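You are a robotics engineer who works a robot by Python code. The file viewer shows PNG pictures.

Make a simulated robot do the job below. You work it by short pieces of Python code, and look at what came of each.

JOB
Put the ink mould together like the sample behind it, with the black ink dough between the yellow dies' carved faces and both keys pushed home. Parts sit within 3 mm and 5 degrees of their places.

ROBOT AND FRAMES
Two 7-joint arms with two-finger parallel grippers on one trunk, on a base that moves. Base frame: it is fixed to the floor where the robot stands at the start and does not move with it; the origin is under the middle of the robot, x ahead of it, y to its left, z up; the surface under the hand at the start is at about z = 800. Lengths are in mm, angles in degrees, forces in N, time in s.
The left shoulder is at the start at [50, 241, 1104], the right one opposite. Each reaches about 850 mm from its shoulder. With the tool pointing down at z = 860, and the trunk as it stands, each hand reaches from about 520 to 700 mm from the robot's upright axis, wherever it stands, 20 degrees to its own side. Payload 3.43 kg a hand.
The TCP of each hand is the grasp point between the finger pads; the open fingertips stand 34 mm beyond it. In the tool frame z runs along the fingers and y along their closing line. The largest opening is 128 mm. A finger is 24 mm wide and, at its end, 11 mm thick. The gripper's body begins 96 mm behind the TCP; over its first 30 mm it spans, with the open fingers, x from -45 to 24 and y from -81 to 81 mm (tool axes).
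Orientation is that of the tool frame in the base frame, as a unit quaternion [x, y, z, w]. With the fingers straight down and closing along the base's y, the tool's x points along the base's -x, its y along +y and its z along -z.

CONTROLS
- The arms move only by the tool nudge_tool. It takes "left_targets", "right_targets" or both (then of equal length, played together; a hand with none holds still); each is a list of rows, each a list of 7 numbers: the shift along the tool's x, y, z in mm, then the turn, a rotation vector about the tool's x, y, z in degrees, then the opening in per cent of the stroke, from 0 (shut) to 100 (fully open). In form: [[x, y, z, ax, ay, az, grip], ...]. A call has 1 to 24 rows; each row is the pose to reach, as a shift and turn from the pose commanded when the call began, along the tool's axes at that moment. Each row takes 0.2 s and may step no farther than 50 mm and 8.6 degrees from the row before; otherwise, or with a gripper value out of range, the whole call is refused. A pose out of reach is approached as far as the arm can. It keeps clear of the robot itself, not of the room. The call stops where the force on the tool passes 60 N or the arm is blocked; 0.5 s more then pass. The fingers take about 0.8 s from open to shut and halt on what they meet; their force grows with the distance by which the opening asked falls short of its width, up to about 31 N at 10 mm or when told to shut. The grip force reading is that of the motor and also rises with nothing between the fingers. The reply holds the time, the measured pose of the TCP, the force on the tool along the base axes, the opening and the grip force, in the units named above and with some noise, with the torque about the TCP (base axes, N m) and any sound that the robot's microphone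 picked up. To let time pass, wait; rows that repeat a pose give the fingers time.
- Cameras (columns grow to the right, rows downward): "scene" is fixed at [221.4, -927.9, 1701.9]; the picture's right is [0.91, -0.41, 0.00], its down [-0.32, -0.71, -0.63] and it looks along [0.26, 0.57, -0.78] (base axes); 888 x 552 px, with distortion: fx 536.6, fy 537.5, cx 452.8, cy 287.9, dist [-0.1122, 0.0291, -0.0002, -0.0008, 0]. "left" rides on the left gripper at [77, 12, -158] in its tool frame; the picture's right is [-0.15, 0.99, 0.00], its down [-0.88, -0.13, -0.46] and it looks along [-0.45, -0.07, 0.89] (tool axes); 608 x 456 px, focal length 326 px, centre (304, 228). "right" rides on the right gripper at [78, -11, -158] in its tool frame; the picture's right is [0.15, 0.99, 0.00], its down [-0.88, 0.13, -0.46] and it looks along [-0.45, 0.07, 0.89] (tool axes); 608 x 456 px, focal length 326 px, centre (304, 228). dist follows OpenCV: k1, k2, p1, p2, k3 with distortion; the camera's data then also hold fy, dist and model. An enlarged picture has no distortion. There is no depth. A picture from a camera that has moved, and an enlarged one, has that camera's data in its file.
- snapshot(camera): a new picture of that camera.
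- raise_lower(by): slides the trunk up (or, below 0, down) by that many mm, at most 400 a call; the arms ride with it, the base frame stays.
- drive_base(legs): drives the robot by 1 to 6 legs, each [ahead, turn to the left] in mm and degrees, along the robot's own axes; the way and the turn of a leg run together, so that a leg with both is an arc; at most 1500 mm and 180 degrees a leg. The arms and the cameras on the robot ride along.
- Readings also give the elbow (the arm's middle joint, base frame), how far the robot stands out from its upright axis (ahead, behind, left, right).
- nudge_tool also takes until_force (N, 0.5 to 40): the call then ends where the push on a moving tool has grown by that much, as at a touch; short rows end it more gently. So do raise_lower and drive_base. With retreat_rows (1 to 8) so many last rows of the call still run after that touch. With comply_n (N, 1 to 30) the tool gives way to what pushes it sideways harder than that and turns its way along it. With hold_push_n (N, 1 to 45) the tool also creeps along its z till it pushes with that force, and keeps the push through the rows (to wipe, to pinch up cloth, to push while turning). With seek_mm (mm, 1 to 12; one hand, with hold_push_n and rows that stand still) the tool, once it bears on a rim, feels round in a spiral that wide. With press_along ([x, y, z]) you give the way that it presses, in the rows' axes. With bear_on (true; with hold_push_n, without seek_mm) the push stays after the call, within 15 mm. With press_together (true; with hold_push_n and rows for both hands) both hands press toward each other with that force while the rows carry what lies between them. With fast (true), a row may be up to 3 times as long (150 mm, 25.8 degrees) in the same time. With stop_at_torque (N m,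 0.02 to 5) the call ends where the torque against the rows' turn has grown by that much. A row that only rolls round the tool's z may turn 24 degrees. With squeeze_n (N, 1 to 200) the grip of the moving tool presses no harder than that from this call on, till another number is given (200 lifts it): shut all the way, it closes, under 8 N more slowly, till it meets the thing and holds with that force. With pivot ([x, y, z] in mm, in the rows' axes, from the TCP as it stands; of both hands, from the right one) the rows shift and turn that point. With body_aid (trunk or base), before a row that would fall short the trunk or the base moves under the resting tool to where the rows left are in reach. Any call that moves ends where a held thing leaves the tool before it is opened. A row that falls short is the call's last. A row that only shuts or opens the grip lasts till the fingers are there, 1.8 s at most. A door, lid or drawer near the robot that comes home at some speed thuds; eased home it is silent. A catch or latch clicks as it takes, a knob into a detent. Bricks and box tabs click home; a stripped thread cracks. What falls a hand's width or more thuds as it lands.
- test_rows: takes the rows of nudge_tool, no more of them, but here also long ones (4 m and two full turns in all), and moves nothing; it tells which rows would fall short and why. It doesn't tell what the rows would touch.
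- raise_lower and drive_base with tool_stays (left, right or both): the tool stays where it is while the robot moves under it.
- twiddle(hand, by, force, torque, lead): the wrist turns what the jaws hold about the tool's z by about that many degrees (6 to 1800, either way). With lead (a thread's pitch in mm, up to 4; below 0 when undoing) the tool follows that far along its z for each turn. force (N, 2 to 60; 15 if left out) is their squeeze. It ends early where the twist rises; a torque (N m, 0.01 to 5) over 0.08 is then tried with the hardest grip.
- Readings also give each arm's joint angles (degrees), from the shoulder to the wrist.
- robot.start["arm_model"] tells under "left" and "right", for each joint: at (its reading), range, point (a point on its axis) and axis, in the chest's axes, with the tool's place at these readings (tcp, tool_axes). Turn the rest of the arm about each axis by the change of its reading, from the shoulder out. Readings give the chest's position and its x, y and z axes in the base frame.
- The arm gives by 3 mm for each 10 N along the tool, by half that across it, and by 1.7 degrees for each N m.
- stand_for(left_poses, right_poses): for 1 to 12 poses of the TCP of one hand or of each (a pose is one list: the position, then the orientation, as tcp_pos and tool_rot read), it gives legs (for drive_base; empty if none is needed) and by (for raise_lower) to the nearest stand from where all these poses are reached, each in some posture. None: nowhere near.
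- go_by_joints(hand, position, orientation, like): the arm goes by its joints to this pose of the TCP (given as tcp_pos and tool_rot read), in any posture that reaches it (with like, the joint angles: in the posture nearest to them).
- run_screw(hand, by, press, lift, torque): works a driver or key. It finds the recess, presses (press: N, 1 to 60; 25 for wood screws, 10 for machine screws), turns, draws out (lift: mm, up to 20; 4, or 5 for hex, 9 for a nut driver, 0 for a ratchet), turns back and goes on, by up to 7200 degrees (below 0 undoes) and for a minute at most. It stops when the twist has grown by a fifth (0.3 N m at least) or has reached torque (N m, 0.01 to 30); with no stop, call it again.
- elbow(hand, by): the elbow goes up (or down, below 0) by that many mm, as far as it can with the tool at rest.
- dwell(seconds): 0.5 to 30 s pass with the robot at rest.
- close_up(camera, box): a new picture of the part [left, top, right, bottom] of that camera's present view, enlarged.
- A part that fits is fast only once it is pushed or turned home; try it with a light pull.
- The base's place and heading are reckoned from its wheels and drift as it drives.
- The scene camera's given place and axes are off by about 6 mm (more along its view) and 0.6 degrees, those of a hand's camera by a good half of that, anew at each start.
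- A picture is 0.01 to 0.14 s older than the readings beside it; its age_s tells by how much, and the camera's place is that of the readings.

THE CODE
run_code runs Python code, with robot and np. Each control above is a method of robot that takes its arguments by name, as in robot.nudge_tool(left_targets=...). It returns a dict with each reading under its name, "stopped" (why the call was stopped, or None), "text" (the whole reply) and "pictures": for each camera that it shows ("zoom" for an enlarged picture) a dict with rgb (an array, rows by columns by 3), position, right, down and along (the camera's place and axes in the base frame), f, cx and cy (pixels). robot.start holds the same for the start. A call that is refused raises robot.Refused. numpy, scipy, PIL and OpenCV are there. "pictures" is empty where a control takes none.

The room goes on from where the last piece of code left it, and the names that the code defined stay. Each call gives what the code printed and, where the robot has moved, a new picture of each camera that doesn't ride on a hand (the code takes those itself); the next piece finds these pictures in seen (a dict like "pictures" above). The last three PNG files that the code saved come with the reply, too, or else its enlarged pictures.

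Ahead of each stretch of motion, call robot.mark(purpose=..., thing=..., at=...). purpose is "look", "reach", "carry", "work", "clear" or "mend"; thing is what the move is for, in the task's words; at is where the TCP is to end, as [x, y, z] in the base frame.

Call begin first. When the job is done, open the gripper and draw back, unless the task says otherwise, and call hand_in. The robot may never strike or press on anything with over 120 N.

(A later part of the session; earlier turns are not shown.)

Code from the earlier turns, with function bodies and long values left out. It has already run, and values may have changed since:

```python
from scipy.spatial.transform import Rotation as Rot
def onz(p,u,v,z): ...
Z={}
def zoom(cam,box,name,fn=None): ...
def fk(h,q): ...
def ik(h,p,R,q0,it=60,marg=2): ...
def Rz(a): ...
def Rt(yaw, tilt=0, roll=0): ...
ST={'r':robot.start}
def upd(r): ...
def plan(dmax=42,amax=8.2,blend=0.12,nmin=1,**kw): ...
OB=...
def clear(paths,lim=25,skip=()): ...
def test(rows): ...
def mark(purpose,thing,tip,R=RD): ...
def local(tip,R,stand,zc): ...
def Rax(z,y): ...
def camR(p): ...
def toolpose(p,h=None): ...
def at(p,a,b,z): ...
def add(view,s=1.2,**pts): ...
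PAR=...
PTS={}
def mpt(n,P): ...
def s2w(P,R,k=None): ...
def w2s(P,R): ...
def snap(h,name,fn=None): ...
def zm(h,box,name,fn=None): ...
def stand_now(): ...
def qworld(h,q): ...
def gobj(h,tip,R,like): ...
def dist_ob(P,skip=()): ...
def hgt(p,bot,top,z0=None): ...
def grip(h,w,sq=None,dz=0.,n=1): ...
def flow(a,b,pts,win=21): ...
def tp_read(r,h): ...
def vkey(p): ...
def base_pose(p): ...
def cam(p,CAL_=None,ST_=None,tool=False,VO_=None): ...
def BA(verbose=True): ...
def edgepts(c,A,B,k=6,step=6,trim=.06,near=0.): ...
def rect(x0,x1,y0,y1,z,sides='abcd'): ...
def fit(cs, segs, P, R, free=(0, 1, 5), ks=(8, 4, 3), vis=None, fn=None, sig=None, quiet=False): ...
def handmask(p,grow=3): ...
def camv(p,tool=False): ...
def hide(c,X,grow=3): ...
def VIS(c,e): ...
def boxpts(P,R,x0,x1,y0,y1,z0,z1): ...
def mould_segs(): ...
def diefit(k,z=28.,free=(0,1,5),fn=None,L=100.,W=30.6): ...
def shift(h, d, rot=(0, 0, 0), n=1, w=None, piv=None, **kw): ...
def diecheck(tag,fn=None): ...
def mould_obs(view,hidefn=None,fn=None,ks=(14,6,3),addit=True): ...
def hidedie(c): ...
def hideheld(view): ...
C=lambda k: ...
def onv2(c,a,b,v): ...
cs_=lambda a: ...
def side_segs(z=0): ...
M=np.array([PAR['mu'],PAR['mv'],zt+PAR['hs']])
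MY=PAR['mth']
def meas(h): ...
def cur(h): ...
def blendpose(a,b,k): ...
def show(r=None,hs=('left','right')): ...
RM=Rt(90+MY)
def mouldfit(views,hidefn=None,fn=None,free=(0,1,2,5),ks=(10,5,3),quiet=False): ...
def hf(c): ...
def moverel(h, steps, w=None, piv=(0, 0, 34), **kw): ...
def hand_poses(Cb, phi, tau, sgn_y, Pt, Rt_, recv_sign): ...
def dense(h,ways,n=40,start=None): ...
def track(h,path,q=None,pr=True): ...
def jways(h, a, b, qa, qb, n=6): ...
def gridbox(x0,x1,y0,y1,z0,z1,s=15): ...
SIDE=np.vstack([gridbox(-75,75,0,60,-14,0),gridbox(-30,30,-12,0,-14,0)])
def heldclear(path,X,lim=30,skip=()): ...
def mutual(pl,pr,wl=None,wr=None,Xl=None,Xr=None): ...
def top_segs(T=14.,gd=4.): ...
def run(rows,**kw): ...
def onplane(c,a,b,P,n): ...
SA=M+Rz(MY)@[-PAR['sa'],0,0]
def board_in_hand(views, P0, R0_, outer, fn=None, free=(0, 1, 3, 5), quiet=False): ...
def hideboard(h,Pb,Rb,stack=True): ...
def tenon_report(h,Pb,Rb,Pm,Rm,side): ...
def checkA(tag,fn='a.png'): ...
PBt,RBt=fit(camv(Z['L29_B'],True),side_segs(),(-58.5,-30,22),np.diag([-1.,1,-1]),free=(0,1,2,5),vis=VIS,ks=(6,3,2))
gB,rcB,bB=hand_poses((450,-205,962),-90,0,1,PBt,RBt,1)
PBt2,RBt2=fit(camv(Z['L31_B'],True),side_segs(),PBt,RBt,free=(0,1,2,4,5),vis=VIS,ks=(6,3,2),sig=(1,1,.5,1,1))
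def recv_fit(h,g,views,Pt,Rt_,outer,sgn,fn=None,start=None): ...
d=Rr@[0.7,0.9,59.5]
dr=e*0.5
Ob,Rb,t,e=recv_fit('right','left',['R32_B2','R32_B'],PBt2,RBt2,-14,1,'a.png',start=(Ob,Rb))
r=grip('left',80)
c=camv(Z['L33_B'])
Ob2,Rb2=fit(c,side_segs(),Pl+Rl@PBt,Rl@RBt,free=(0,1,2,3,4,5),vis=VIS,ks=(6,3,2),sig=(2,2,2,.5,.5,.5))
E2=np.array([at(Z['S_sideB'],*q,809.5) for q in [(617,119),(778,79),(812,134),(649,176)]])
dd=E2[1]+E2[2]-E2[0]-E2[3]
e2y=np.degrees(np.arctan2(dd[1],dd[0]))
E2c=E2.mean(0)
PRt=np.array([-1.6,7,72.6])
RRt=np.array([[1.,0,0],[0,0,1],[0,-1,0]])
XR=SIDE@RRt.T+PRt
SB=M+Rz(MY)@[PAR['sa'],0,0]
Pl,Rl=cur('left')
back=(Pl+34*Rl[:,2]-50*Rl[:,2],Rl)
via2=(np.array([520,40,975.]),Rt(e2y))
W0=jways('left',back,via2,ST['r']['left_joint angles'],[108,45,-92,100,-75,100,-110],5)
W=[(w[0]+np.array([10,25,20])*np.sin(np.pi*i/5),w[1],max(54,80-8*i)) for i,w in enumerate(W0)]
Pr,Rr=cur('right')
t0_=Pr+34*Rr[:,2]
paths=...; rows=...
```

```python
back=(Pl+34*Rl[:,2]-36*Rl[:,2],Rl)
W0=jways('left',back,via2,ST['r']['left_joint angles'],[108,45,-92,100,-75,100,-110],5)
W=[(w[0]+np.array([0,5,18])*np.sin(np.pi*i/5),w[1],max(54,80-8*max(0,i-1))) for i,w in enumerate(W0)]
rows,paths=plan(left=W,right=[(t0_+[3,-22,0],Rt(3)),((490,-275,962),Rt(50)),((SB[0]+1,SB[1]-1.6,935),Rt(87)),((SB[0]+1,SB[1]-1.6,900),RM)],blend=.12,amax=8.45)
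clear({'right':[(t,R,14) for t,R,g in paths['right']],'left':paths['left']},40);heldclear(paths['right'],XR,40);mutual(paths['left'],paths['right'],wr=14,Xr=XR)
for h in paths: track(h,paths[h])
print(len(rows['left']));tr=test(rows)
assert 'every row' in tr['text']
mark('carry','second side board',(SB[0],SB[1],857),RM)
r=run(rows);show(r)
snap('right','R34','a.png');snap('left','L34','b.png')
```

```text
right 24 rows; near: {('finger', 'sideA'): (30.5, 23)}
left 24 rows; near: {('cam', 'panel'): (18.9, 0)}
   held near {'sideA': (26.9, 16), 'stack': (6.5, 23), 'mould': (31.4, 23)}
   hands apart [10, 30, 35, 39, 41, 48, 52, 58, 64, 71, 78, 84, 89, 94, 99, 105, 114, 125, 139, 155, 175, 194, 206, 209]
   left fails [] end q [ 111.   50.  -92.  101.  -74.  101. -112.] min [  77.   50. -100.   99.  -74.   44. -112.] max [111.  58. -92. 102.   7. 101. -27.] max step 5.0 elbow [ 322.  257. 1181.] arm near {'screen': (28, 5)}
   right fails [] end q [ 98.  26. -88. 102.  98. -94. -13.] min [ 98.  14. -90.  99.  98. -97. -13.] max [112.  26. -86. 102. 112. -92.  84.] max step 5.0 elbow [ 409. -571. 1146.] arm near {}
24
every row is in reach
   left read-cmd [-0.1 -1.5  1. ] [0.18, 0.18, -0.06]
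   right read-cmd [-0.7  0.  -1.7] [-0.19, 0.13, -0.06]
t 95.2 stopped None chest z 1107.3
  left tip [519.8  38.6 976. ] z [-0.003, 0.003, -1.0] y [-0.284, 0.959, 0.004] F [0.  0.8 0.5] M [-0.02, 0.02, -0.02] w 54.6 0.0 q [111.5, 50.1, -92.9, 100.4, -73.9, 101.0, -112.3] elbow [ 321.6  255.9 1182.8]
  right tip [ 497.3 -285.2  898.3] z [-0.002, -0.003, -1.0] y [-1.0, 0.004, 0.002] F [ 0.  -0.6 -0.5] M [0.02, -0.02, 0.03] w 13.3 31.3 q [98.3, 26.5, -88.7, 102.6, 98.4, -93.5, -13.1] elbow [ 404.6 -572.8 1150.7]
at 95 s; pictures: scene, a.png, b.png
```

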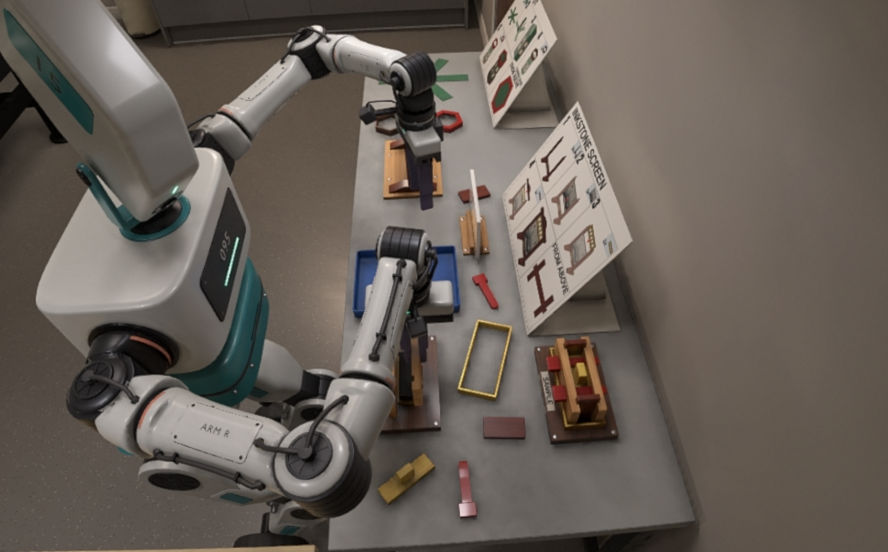

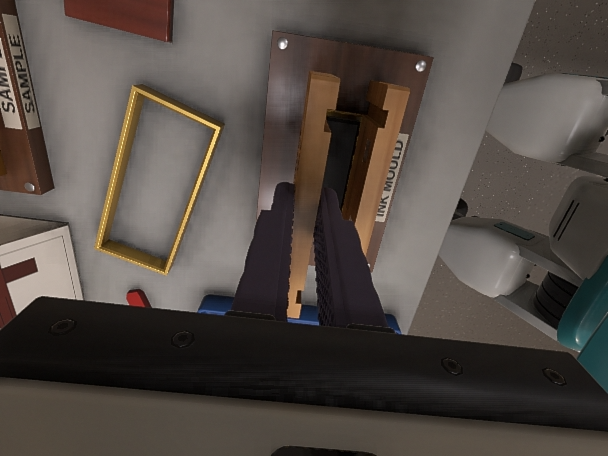

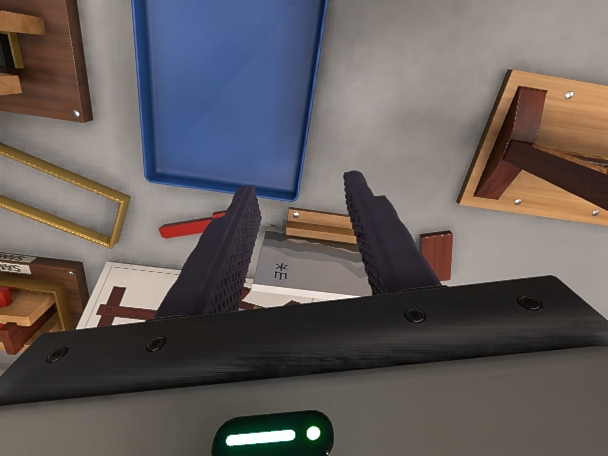

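```python
zm('right',[250,55,390,160],'R34_b');zm('right',[255,115,355,190],'R34_t','c.png');zm('right',[195,0,485,218],'R34_m');zm('right',[180,110,460,320],'R34_n')
Pb,Rb=board_in_hand(['R34_b','R34_t'],PRt,RRt,-14,'a.png')
def hideAB(h,Pb,Rb):
    f=hideboard(h,Pb,Rb)
    def g(c): f(c);hide(c,boxpts(SA,Rz(MY),-7.5,7.5,-76,76,0,61),3)
    return g
Pm,Rm=mouldfit(['R34_m','R34_n'],hideAB('right',Pb,Rb),'b.png')
o,e=tenon_report('right',Pb,Rb,Pm,Rm,1)
```

```text
fit [-1.34, 6.84, 72.6] dx [0.26, -0.16, 0.02, -0.09] res [(0, 0, 10, -0.0), (0, 1, 19, -0.0), (0, 6, 5, -0.1), (0, 7, 5, 0.1), (0, 8, 16, -0.3), (0, 9, 20, 1.3), (0, 10, 16, -0.4), (0, 11, 19, 0.2), (0, 12, 10, -1.1), (1, 0, 42, 0.1), (1, 6, 8, -0.1), (1, 8, 17, -0.2), (1, 11, 26, 0.0), (1, 12, 14, 0.1)]
  fit [473.31, -283.25, 816.35] dx [-0.63, 0.14, -1.6, -0.09] res [(0, 0, 56, -0.1), (0, 1, 57, -0.0), (0, 3, 53, 0.0), (1, 1, 39, 0.1), (1, 3, 67, -0.0)]
tenon off slot [0.87, -0.61, 31.35] turn [-0.19, 0.1, 0.13]
at 95 s; pictures: c.png, a.png, b.png
```

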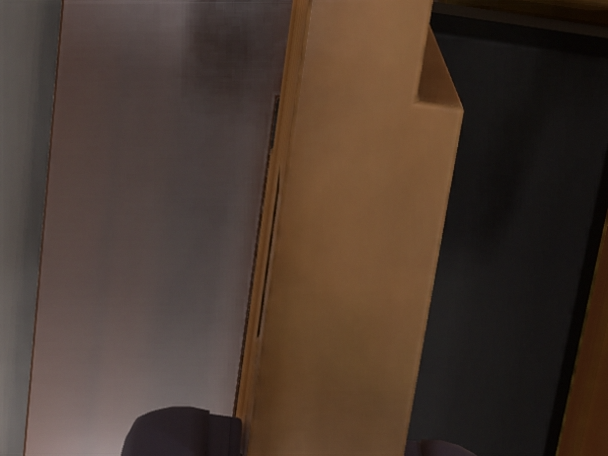

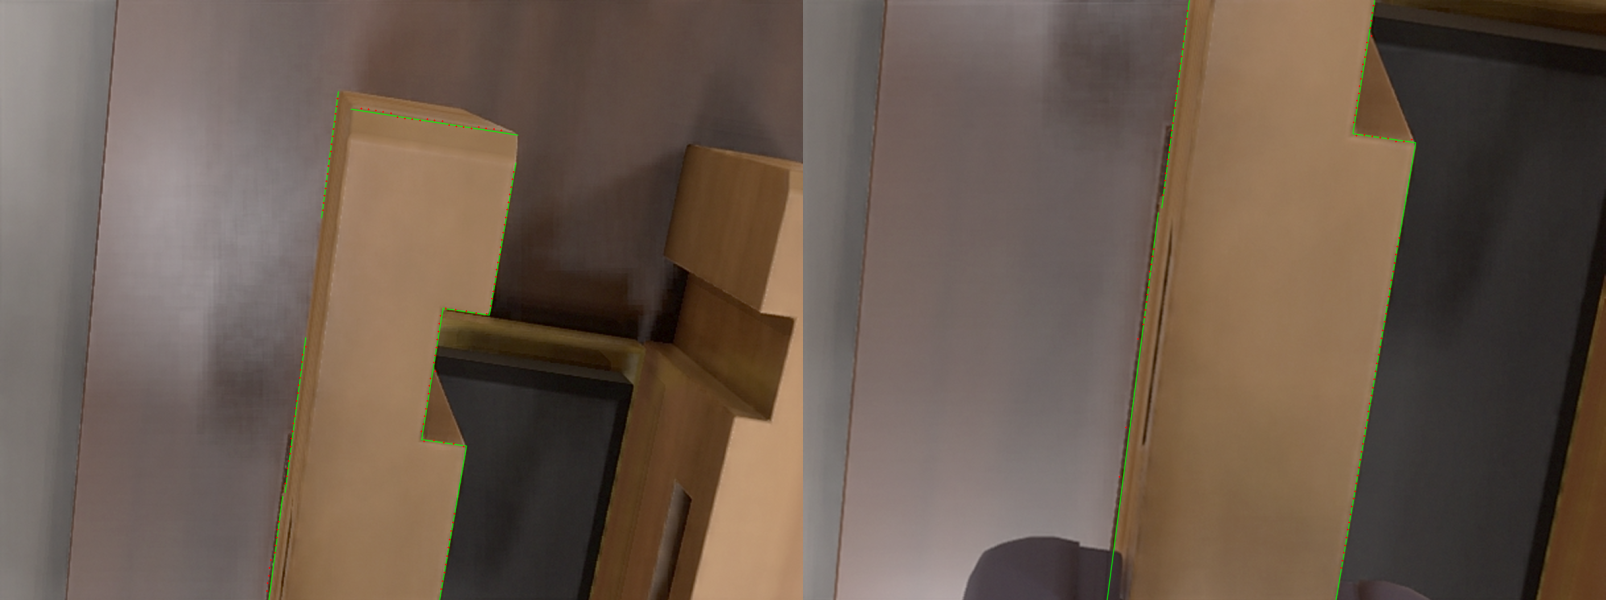

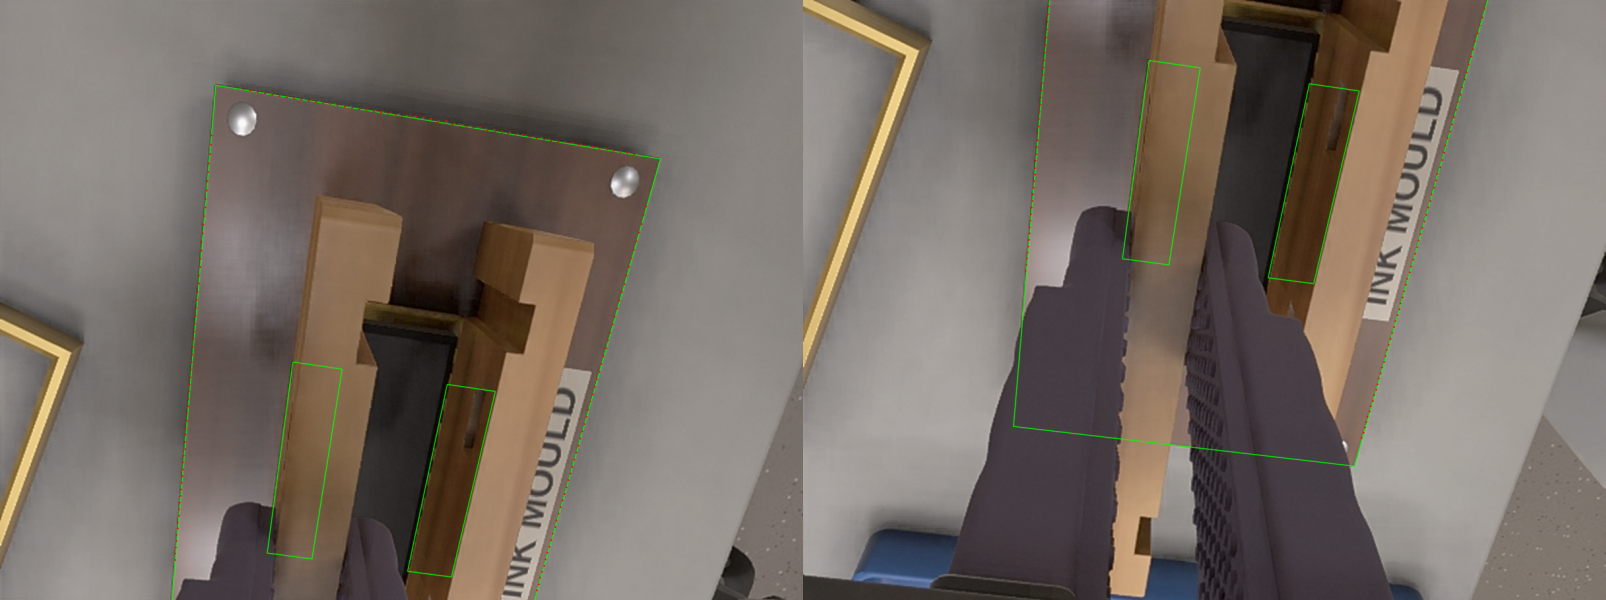

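```python
c=cam(Z['R34_t']);print('slot edge',[(Rm.T@(onz(c,*q,Pm[2])-Pm)).round(2).tolist() for q in[(274.5,96),(258,215),(234,410)]],PAR['sa']+PAR['sW']/2)
pivB=Pb+Rb@[0,-12,-7]
d=np.array([-0.85,0.4,-27.5]);ro=np.array([0,0,-.1])
r=moverel('right',[(d*[1,1,.3],ro),(d*[1,1,.7],ro),(d*[1,1,.92],ro),(d,ro)],piv=pivB);show(r,['right'])
def checkB(tag,fn='a.png'):
    zm('right',[195,0,505,232],tag+'_m');zm('right',[180,110,460,320],tag+'_n');zm('right',[255,115,355,190],tag+'_t',fn)
    Pm,Rm=mouldfit([tag+'_m',tag+'_n'],hideAB('right',Pb,Rb),quiet=True);return tenon_report('right',Pb,Rb,Pm,Rm,1)
o,e=checkB('R35')
```

```text
slot edge [[30.82, -30.5, 0.0], [30.89, -14.44, 0.0], [30.6, 13.78, 0.0]] 30.518306537306366
   right read-cmd [ 0.9  0.1 -0.7] [-0.12, 0.09, 0.06]
t 97.0 stopped None chest z 1107.2
  right tip [ 497.8 -284.6  871.2] z [-0.002, -0.003, -1.0] y [-1.0, 0.004, 0.002] F [-0.6  0.1  0.8] M [-0.01, 0.02, 0.01] w 13.3 30.8 q [95.5, 26.7, -90.3, 103.5, 95.4, -91.2, -12.7] elbow [ 408.3 -572.8 1133.8]
tenon off slot [0.38, -0.63, 3.55] turn [-0.19, 0.1, 0.09]
at 97 s; pictures: scene, a.png
```

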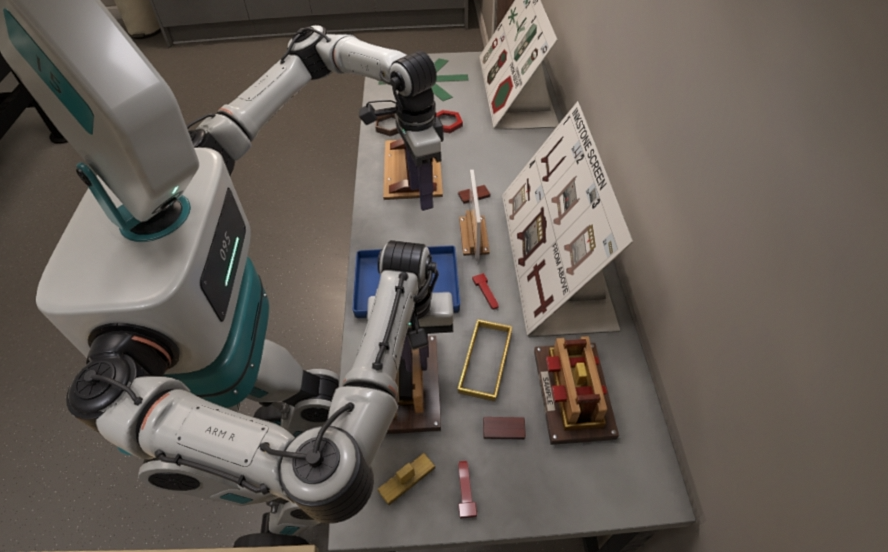

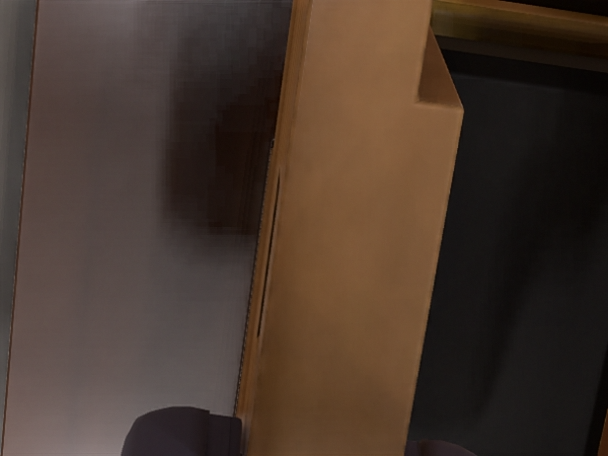

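```python
mark('work','second side board',(SB[0],SB[1],857),RM)
r=moverel('right',[((-0.3,0.5,-z),) for z in(2,5,9,13,16.5,19.5)],until_force=4);show(r,['right'])
o,e=checkB('R36');snap('right','R36','b.png')
```

```text
right read-cmd [ 0.6 -0.8 -0. ] [0.06, 0.1, 0.21]
t 98.8 stopped stopped in row 6 (right hand): the force on the tool changed by as much as was asked; the commanded pose now lies on the row's line, as far along as the tool got chest z 1107.2
  right tip [ 497.3 -284.9  855.8] z [-0.003, -0.001, -1.0] y [-1.0, 0.001, 0.003] F [-0.1  0.2  0.2] M [0.04, -0.03, -0.02] w 13.3 31.3 q [93.8, 26.8, -91.1, 103.8, 93.5, -89.8, -12.6] elbow [ 409.3 -572.  1127.4]
tenon off slot [0.31, -0.34, -12.26] turn [-0.03, 0.13, 0.07]
at 99 s; pictures: scene, a.png, b.png
```

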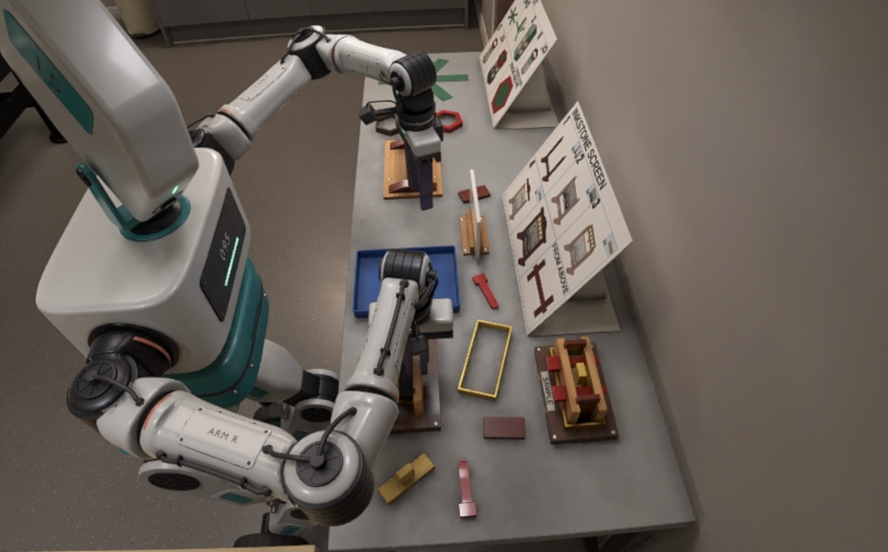

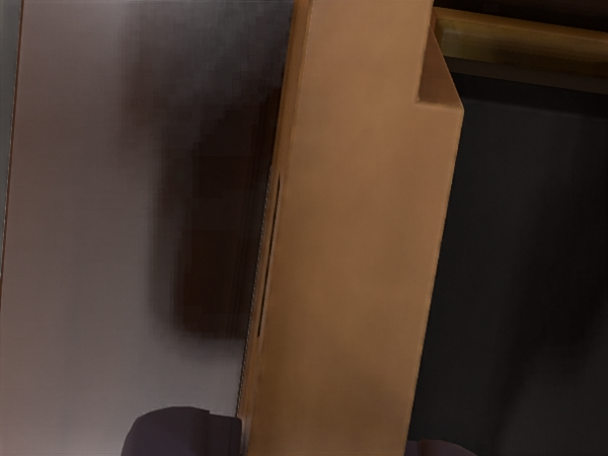

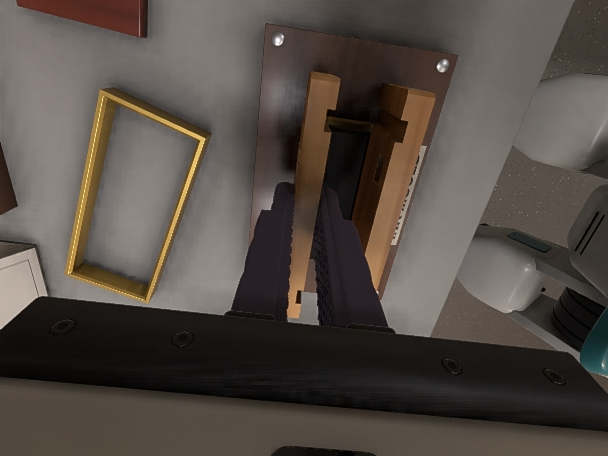

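```python
mark('clear','second side board',(497,-285,905),RM)
r=grip('right',22)
OB['sideB']=(490,505,-359,-208,818,879)
H=np.array([PTS['H_%d'%i] for i in(1,2,3,4)]);Hc=H.mean(0);dd=H[0]+H[1]-H[2]-H[3];hy=np.degrees(np.arctan2(dd[1],dd[0]));RH=Rt(hy);print(Hc,hy)
RE2=Rt(e2y);E2g=E2c+20*cs_(e2y)
Pr,Rr=cur('right');t0_=Pr+34*Rr[:,2]
rows,paths=plan(right=[(t0_+[0,0,58],RM,22),((Hc[0]-15,Hc[1]-5,905),RH,86),((Hc[0],Hc[1],845),RH,90)],left=[((620,190,975),RE2,54),((E2g[0],E2g[1],955),RE2,54),((E2g[0],E2g[1],850),RE2,54)],blend=.2,nmin=11)
clear(paths,35)
for h in paths: track(h,paths[h])
track('left',paths['left']+[(np.array([E2g[0],E2g[1],z]),RE2,54) for z in(830,815,801)]);clear({'left':[(np.array([E2g[0],E2g[1],801.5]),RE2,52)]},40)
print([p[0].round().tolist() for p in paths['right'][:5]]);test(rows)
```

```text
right read-cmd [ 0.5 -0.7 -0.1] [0.11, 0.17, 0.01]
[ 627.8 -242. ] 71.78809732397026
right 11 rows; near: {('finger', 'stack'): (23.7, 0), ('finger', 'sideA'): (16.9, 0), ('finger', 'sideB'): (2.9, 0)}
left 11 rows; near: {('finger', 'panel'): (29.2, 6)}
   right fails [] end q [ 92.   8. -93.  61.  93. -89. -18.] min [ 92.   8. -93.  61.  93. -95. -18.] max [ 99.  27. -88. 103.  99. -89. -13.] max step 8.0 elbow [ 435. -472. 1119.] arm near {}
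   left fails [] end q [  94.   41.  -98.   41.  -84.   89. -164.] min [  94.   39.  -98.   37.  -85.   89. -166.] max [ 111.   52.  -93.   98.  -75.  103. -115.] max step 13.0 elbow [ 368.  222. 1122.] arm near {'screen': (33, 10)}
   left fails [] end q [  89.   41.  -98.   41.  -84.   84. -164.] min [  89.   39.  -98.   37.  -85.   84. -166.] max [ 111.   52.  -93.   98.  -75.  103. -115.] max step 13.0 elbow [ 369.  220. 1100.] arm near {'screen': (-1, 13)}
left 1 rows; near: {('finger', 'table'): (1.5, 0), ('finger', 'panel'): (30.6, 0), ('finger', 'card'): (29.3, 0), ('body', 'panel'): (21.4, 0)}
[[497.0, -284.0, 867.0], [497.0, -284.0, 888.0], [504.0, -282.0, 908.0], [524.0, -276.0, 912.0], [550.0, -267.0, 910.0]]
every row is in reach
at 100 s; pictures: scene
```

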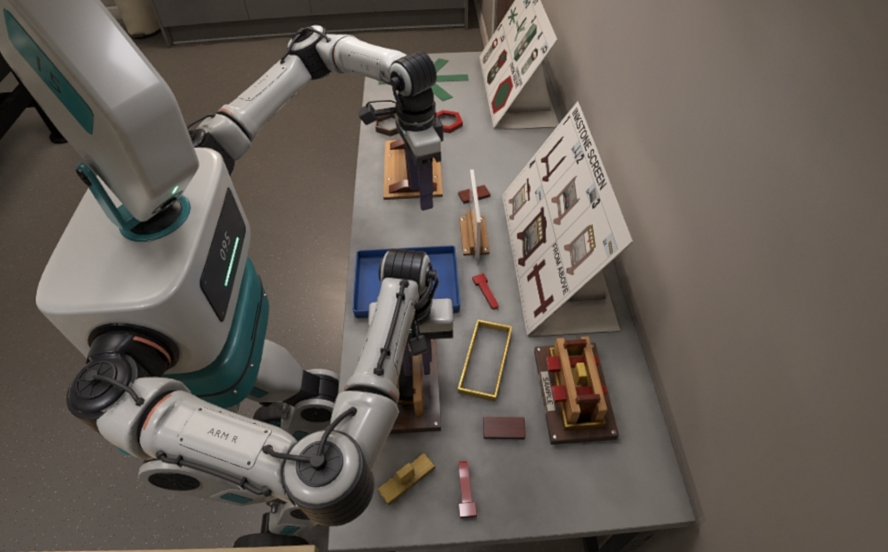

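```python
def swivel(h,tip,R,q,zc=None,n=14,step=5):
    st,z0=stand_now();zc=zc or z0;p,Rl_=local(tip,R,st,zc);q,ok=ik(h,p,Rl_,q);out=[]
    for k in range(n):
        P,Rc,pts,axs=fk(h,q);W=pts@Rz(st[2]).T+[st[0],st[1],zc];t=np.linspace(0,1,15)[:,None]
        d=dist_ob(np.vstack([W[3]+(W[5]-W[3])*t,W[1]+(W[3]-W[1])*t]))['screen']
        out.append((q.copy(),W[3],d,ok));J=np.vstack([np.cross(axs,P-pts).T/200,axs.T]);nv=np.linalg.svd(J)[2][-1]
        if fk(h,q+nv)[2][3,2]<pts[3,2]: nv=-nv
        q,ok=ik(h,p,Rl_,q+nv*step*1.5,marg=.5)
    return out
for a in(20,10):
  g=E2c+a*cs_(e2y)
  for q,el,d,ok in swivel('left',(g[0],g[1],801.5),RE2,[89,41,-98,41,-84,84,-164])[::2]: print(a,q.round(0),el.round(0),round(d),ok)
  clear({'left':[(np.array([g[0],g[1],801.5]),RE2,52)]},40)
```

```text
20 [  89.   41.  -98.   41.  -84.   84. -164.] [ 370.  220. 1101.] 47 True
20 [  93.   40. -109.   41.  -75.   81. -165.] [ 372.  218. 1114.] 54 True
20 [  97.   39. -120.   41.  -67.   78. -166.] [ 374.  213. 1127.] 60 True
20 [ 100.   37. -131.   41.  -57.   75. -168.] [ 377.  207. 1139.] 67 True
20 [ 103.   35. -141.   41.  -48.   72. -170.] [ 381.  198. 1150.] 73 True
20 [ 104.   34. -146.   41.  -43.   71. -171.] [ 384.  194. 1155.] 76 True
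20 [ 104.   34. -146.   41.  -43.   71. -171.] [ 384.  194. 1155.] 76 True
left 1 rows; near: {('finger', 'table'): (1.5, 0), ('finger', 'panel'): (30.6, 0), ('finger', 'card'): (29.3, 0), ('body', 'panel'): (21.4, 0)}
10 [  90.   44.  -98.   47.  -84.   84. -161.] [ 359.  233. 1103.] 47 True
10 [  94.   43. -109.   47.  -76.   80. -162.] [ 361.  230. 1118.] 55 True
10 [  98.   42. -120.   47.  -68.   77. -163.] [ 364.  225. 1133.] 62 True
10 [ 102.   40. -131.   47.  -59.   74. -165.] [ 368.  218. 1147.] 68 True
10 [ 105.   37. -142.   47.  -50.   71. -167.] [ 373.  209. 1159.] 74 True
10 [ 107.   36. -146.   47.  -46.   69. -168.] [ 375.  204. 1165.] 77 True
10 [ 107.   36. -146.   47.  -46.   69. -168.] [ 375.  204. 1165.] 77 True
left 1 rows; near: {('finger', 'table'): (1.5, 0), ('finger', 'panel'): (20.9, 0), ('finger', 'card'): (38.8, 0), ('body', 'panel'): (11.8, 0)}
at 100 s; pictures: none, as the robot has not moved
```

```python
mark('reach','yellow hoop',(Hc[0],Hc[1],804),RH)
r=run(rows);show(r)
snap('right','R37','a.png');snap('left','L37','b.png');zm('right',[165,30,465,320],'R37_H');zm('left',[200,70,420,290],'L37_E','c.png')
```

```text
right read-cmd [-1.1  1.1 -0.5] [-0.33, 0.16, 0.09]
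   left read-cmd [-1.4  1.   2.4] [0.07, 0.14, 0.17]
t 102.6 stopped None chest z 1107.8
  left tip [666.4 245.7 852.4] z [-0.003, 0.001, -1.0] y [-0.288, 0.958, 0.002] F [-0.5  0.4  0.1] M [0.02, 0.01, 0.0] w 54.6 0.1 q [94.1, 41.4, -96.9, 41.1, -85.0, 89.7, -164.2] elbow [ 368.   220.  1123.9]
  right tip [ 626.5 -241.1  844.5] z [-0.003, -0.006, -1.0] y [-0.95, 0.311, 0.001] F [ 0.2  0.2 -0.7] M [-0.03, 0.02, 0.01] w 89.4 0.0 q [91.7, 7.6, -91.7, 61.7, 92.1, -89.8, -17.6] elbow [ 431.  -473.2 1116.1]
at 103 s; pictures: scene, a.png, b.png, c.png
```

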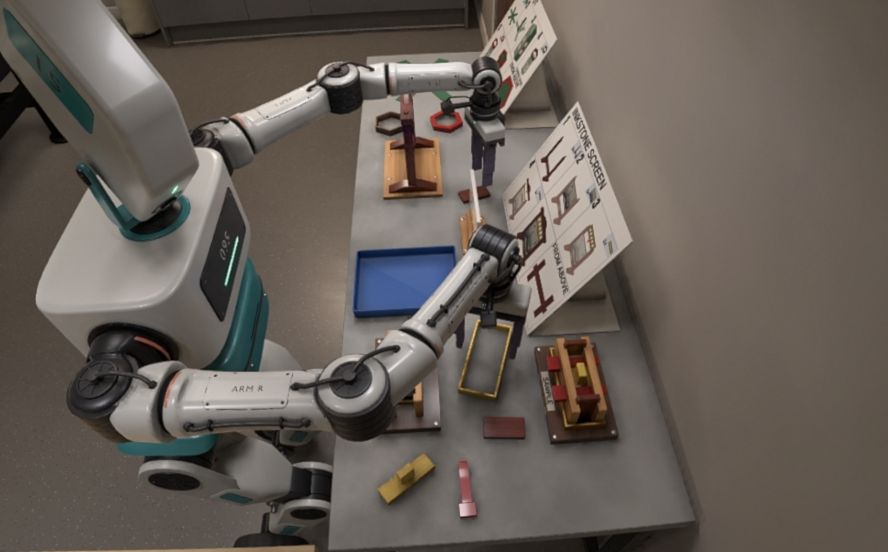

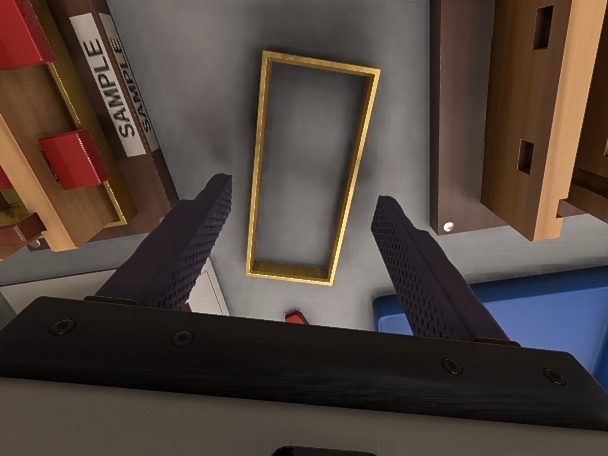

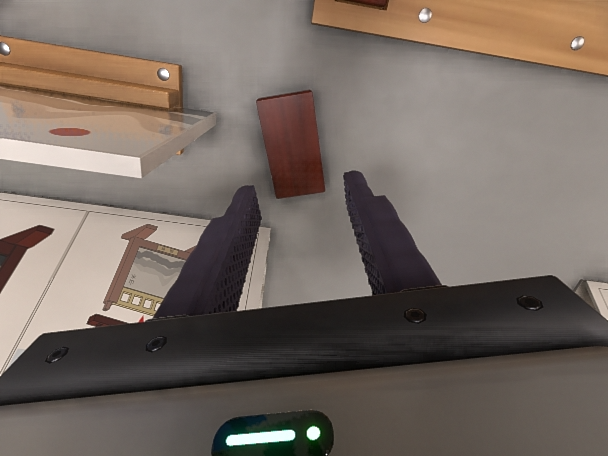

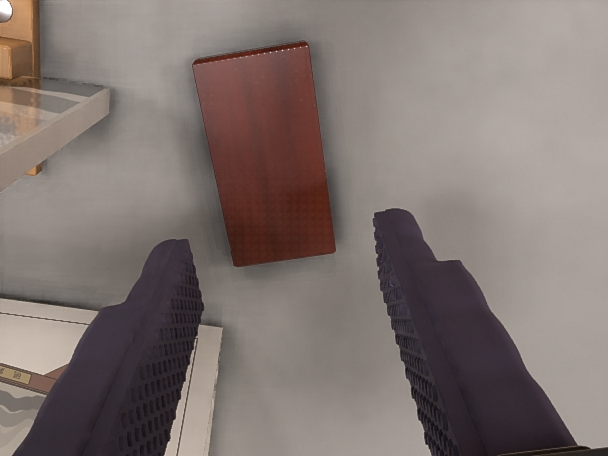

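```python
p=Z['L37_E'];X=np.array([at(p,*q,809) for q in[(192,65),(309,45),(336,252),(233,267)]]);print(X,X.mean(0),np.linalg.norm(np.roll(X,-1,0)-X,axis=1))
print('panel top',at(Z['L37'],140,158,929),at(Z['L37'],142,177,929),'card corner',at(Z['L37'],270,228,803))
p=Z['R37_H'];c=camv(p)
def hoop_segs(L=161.,W=72.,t=4.): return rect(-L/2,L/2,-W/2,W/2,0)+rect(-L/2+t,L/2-t,-W/2+t,W/2-t,0)
PH,RHo=fit(c,hoop_segs(),(Hc[0],Hc[1],818),Rz(hy),vis=VIS,ks=(3,2,2),fn='a.png',free=(0,1,2,5),sig=(5,5,1,2))
zoom('scene',[320,40,500,152],'S_arm','b.png');Z['S_arm'].update(h='scene',stand=0)
```

```text
[[619.2 207.5 809. ]
 [607.5 244.5 809. ]
 [676.6 265.9 809. ]
 [688.2 228.5 809. ]] [647.8 236.6 809. ] [38.9 72.3 39.1 72.1]
panel top [630.  181.5 929. ] [637.2 181.7 929. ] card corner [717.5 226.5 803. ]
  fit [627.6, -241.98, 817.31] dx [-0.19, 0.05, -0.69, -0.07] res [(0, 1, 23, -0.2), (0, 2, 58, -0.1), (0, 3, 31, 0.1), (0, 4, 56, -0.1), (0, 5, 20, 1.3)]
at 103 s; pictures: a.png, b.png
```

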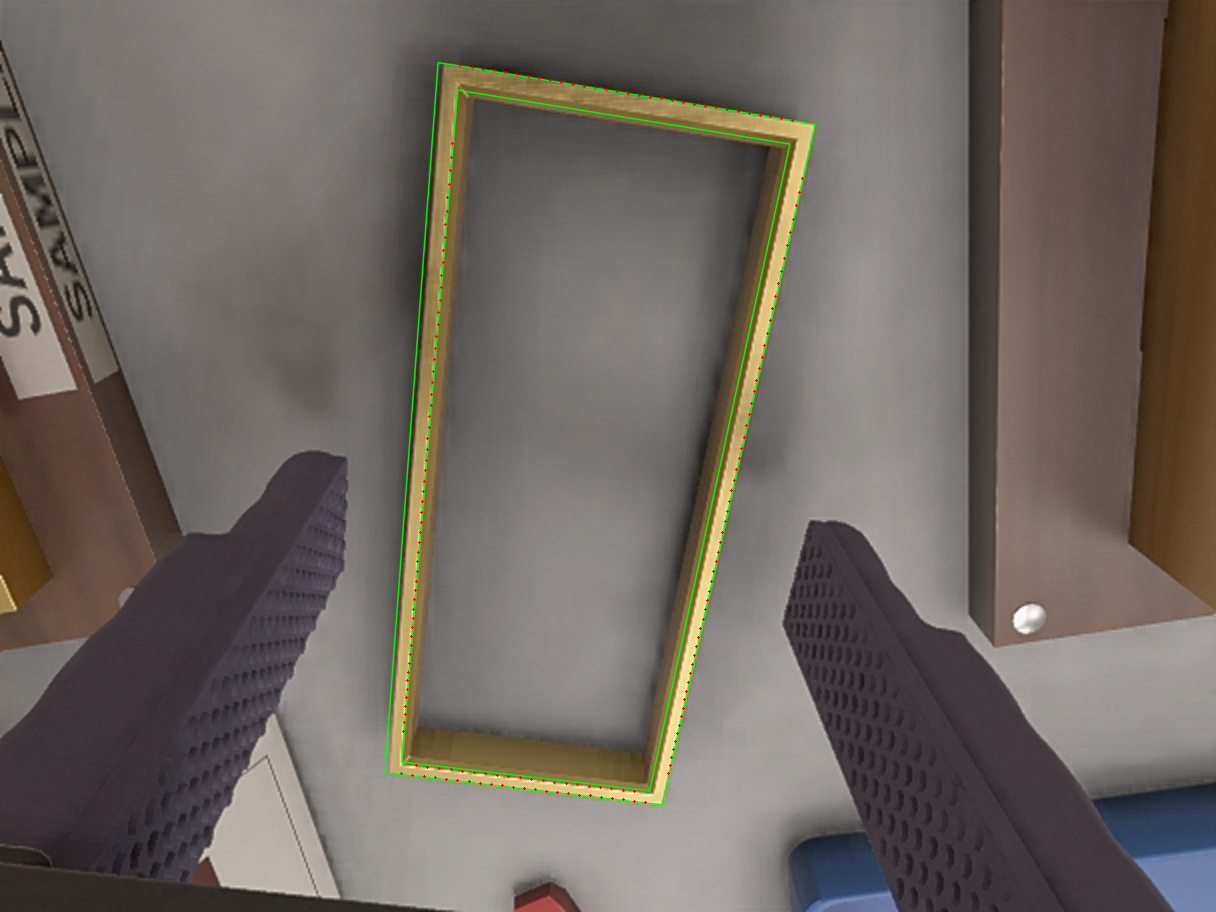

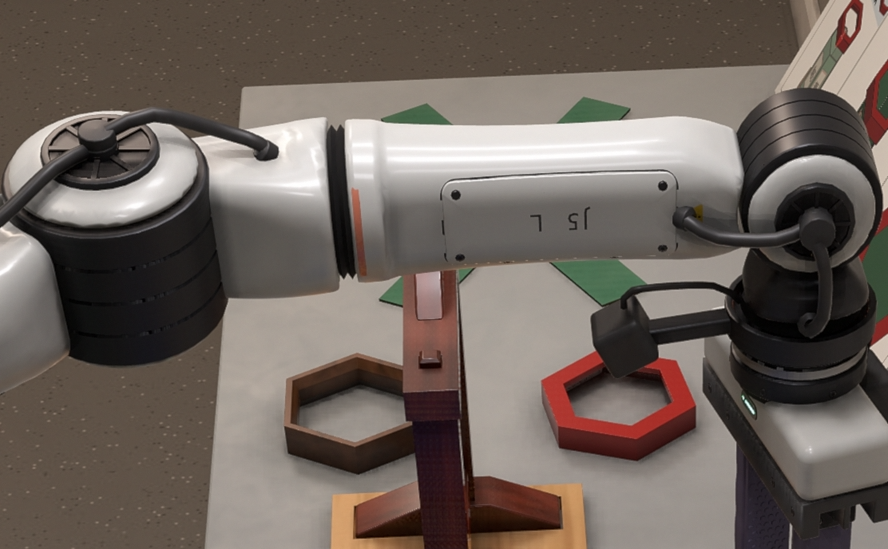

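```python
mark('reach','far end board',(666,242.3,802),RE2)
r=upd(robot.elbow(hand='left',by=30));show(r,['left'])
dd=X[2]+X[3]-X[0]-X[1];e2y=np.degrees(np.arctan2(dd[1],dd[0]));RE2=Rt(e2y);E2c=X.mean(0);E2g=E2c+19*cs_(e2y);print(e2y,E2g)
def seen_from(view,h):   # shift between that picture's pose reading and the commanded pose
    P,R=s2w(*base_pose(Z[view]));Pc,Rc=cur(h);return (Pc+34*Rc[:,2])-(P+34*R[:,2])
sl=seen_from('L37_E','left')*.6;sr_=seen_from('R37_H','right')*.6;print(sl,sr_)
RH=Rt(hy-.07)
rows,paths=plan(left=[((E2g[0]+sl[0],E2g[1]+sl[1],820),RE2,52),((E2g[0]+sl[0],E2g[1]+sl[1],801.5),RE2,52)],right=[((PH[0]+sr_[0],PH[1]+sr_[1],822),RH,86),((PH[0]+sr_[0],PH[1]+sr_[1],804),RH,86)],dmax=16,blend=.3)
for h in paths: track(h,paths[h])
tr=test(rows);assert 'every row' in tr['text']
r=run(rows);show(r)
r=run({h:[[0,0,0,0,0,0,0]] for h in('left','right')},squeeze_n=20);show(r)
snap('right','R38','a.png');snap('left','L38','b.png');zm('right',[165,20,465,330],'R38_H');zm('left',[200,70,420,290],'L38_E')
```

```text
t 103.8 stopped None chest z 1108.7
  left tip [666.5 245.5 852.6] z [-0.003, 0.001, -1.0] y [-0.284, 0.959, 0.002] F [ 0.5 -0.6  0.4] M [-0.02, 0.05, 0.03] w 54.6 0.0 q [101.9, 39.4, -119.3, 41.1, -67.6, 83.2, -165.7] elbow [ 372.2  214.5 1148. ]
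17.06996897087397 [666.  242.2 809. ]
[ 0.6 -0.4 -0.9] [ 0.5 -0.4  0.2]
   left fails [] end q [  97.   40. -119.   42.  -67.   78. -165.] min [  97.   40. -120.   42.  -68.   78. -165.] max [ 101.   40. -119.   43.  -67.   82. -164.] max step 2.0 elbow [ 373.  215. 1129.] arm near {'screen': (15, 4)}
   right fails [] end q [ 88.   7. -93.  61.  90. -86. -18.] min [ 88.   7. -93.  61.  90. -89. -18.] max [ 91.   7. -92.  61.  92. -86. -18.] max step 1.0 elbow [ 436. -472. 1096.] arm near {}
every row is in reach
   left read-cmd [ 0.7  0.2 -1.3] [0.18, 0.18, 0.1]
   right read-cmd [-1.   0.3  0.1] [-0.0, 0.16, 0.16]
t 105.2 stopped None chest z 1108.7
  left tip [667.1 242.1 800.2] z [-0.003, 0.003, -1.0] y [-0.295, 0.955, 0.004] F [ 0.2 -0.3  0.1] M [0.01, 0.04, 0.02] w 51.5 0.0 q [96.3, 39.1, -118.6, 41.2, -68.0, 78.0, -164.7] elbow [ 372.4  215.7 1126.9]
  right tip [ 627.  -242.   804.1] z [-0.003, -0.0, -1.0] y [-0.95, 0.311, 0.003] F [ 0.3 -0.3  0.6] M [0.02, 0.01, 0.05] w 86.2 0.1 q [87.6, 7.8, -92.8, 61.4, 89.5, -86.2, -18.1] elbow [ 433.9 -476.9 1092.2]
   left read-cmd [ 0.6  0.4 -1. ] [0.15, 0.15, 0.09]
   right read-cmd [-1.   0.3 -0. ] [0.0, -0.02, 0.14]
t 106.4 stopped None chest z 1107.8
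  left tip [667.2 242.3 800.3] z [-0.003, 0.003, -1.0] y [-0.295, 0.955, 0.004] F [ 0.1 -0.7  0.3] M [-0.01, 0.02, -0.03] w 37.7 18.2 q [96.2, 39.2, -118.6, 41.2, -68.0, 77.9, -164.7] elbow [ 373.8  216.4 1125.6]
  right tip [ 626.9 -242.   804. ] z [0.0, 0.0, -1.0] y [-0.95, 0.311, 0.0] F [-0.7 -0.6  0.5] M [0.04, -0.1, -0.01] w 70.8 18.8 q [88.2, 7.8, -94.2, 61.5, 90.6, -85.3, -18.0] elbow [ 430.5 -473.7 1099.9]
at 106 s; pictures: scene, a.png, b.png
```

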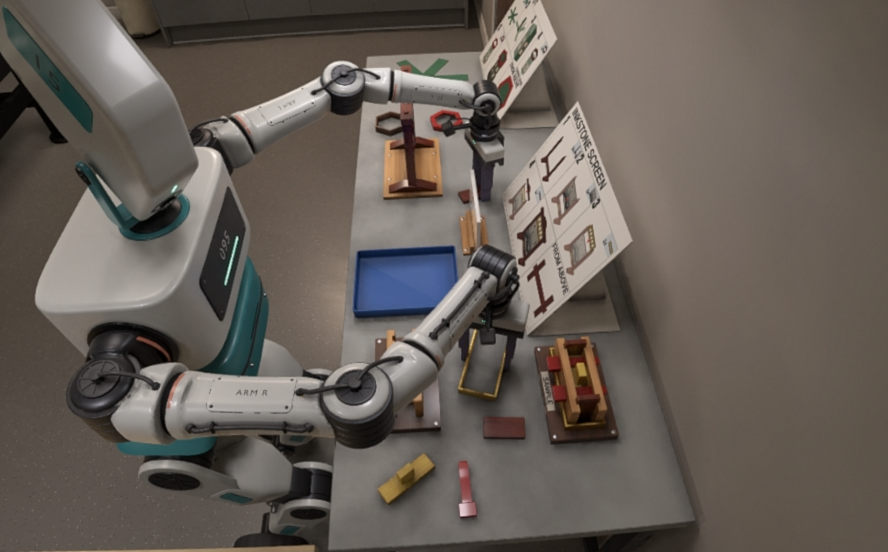

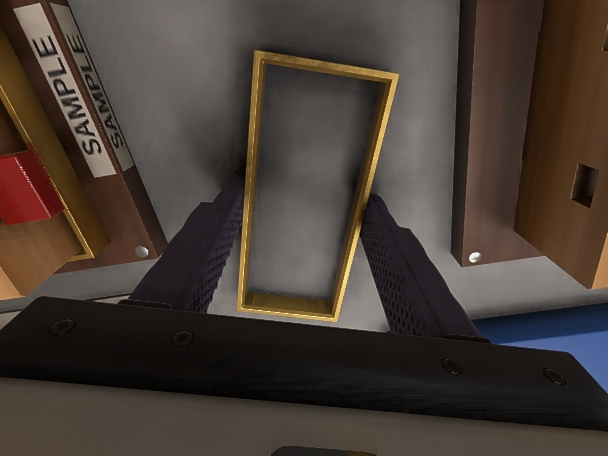

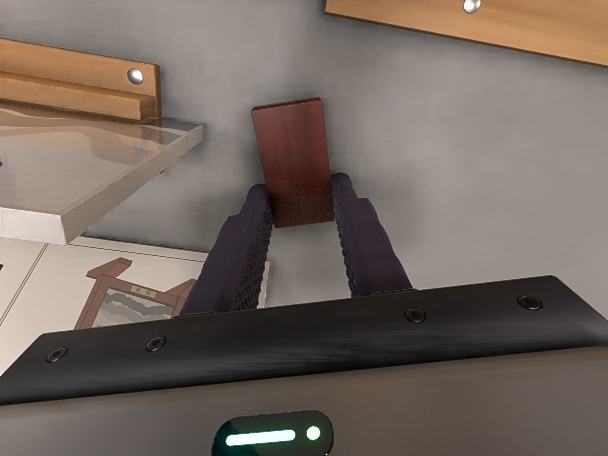

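```python
HOOP=np.vstack([gridbox(-81,81,s*36-4*(s>0),s*36+4*(s<0),20,38) for s in(-1,1)]+[gridbox(s*81-4*(s>0),s*81+4*(s<0),-36,36,20,38) for s in(-1,1)])
c=camv(Z['L38_E'],True);PEt,REt=fit(c,rect(-36.3,36.3,-19.2,19.2,0,'abcd'),(19,0,25.5),np.eye(3),vis=VIS,ks=(4,3,2))
XE=gridbox(-37,37,-19,19,0,10)+PEt
Pr,Rr=cur('right');tr_=Pr+34*Rr[:,2];Pl,Rl=cur('left');tl_=Pl+34*Rl[:,2]
rows,paths=plan(right=[(tr_+[-8,0,105],RH),((M[0]+10,M[1],915),RM),((M[0],M[1],892),RM)],left=[(tl_+[-2,0,168],Rt(22)),((540,70,990),Rt(35))],blend=.22,nmin=12)
clear({'right':[(t,R,71) for t,R,g in paths['right']],'left':[(t,R,38) for t,R,g in paths['left']]},30);heldclear(paths['right'],HOOP,30);heldclear(paths['left'],XE,40)
for h in paths: track(h,paths[h])
tr=test(rows);assert 'every row' in tr['text']
mark('carry','yellow hoop',(M[0],M[1],822),RM)
r=run(rows);show(r)
snap('right','R39','a.png');zm('right',[165,20,465,330],'R39_H');zm('right',[185,0,465,210],'R39_m','b.png');zm('right',[200,200,400,350],'R39_f','c.png')
```

```text
fit [15.72, -0.07, 25.5] dx [-3.28, -0.07, 0.49] res [(0, 0, 21, -1.3), (0, 2, 21, -0.5)]
right 12 rows; near: {('finger', 'table'): (15.0, 0), ('finger', 'sideA'): (13.8, 11), ('finger', 'sideB'): (13.7, 11)}
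left 12 rows; near: {('finger', 'table'): (16.5, 0), ('body', 'panel'): (26.4, 0)}
   held near {'table': (11.0, 0), 'sideB': (9.0, 11), 'sideA': (9.0, 11)}
   held near {'table': (15.0, 0), 'panel': (21.4, 3), 'jig': (39.9, 0), 'card': (31.4, 0)}
   right fails [] end q [ 97.  27. -88. 108.  98. -93.  -9.] min [ 89.   8. -94.  62.  91. -95. -18.] max [ 99.  27. -87. 108.  99. -86.  -9.] max step 8.0 elbow [ 408. -576. 1143.] arm near {}
   left fails [] end q [ 130.   48. -118.   94.  -64.   92. -105.] min [  98.   38. -119.   39.  -68.   79. -164.] max [ 130.   48. -118.   94.  -64.   95. -105.] max step 13.0 elbow [ 299.  249. 1242.] arm near {'screen': (24, 0)}
every row is in reach
   right read-cmd [-0.7 -0.5 -0.4] [-0.09, 0.07, 0.1]
   left read-cmd [ 2.2  0.2 -0.2] [-0.05, 0.1, -0.02]
t 109.3 stopped None chest z 1107.5
  left tip [542.1  70.1 989.8] z [-0.002, -0.001, -1.0] y [-0.573, 0.819, 0.0] F [ 0.5  0.3 -1. ] M [-0.02, -0.02, 0.03] w 37.7 18.1 q [131.4, 46.9, -120.4, 93.6, -63.1, 90.5, -105.9] elbow [ 298.5  246.3 1247.5]
  right tip [ 473.2 -283.9  891.6] z [-0.001, -0.002, -1.0] y [-1.0, 0.001, 0.001] F [ 1.3 -0.7 -2.9] M [0.0, 0.02, 0.0] w 70.8 18.7 q [97.3, 27.7, -88.2, 108.3, 97.8, -92.9, -8.8] elbow [ 401.8 -580.  1146.5]
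at 109 s; pictures: scene, a.png, b.png, c.png
```

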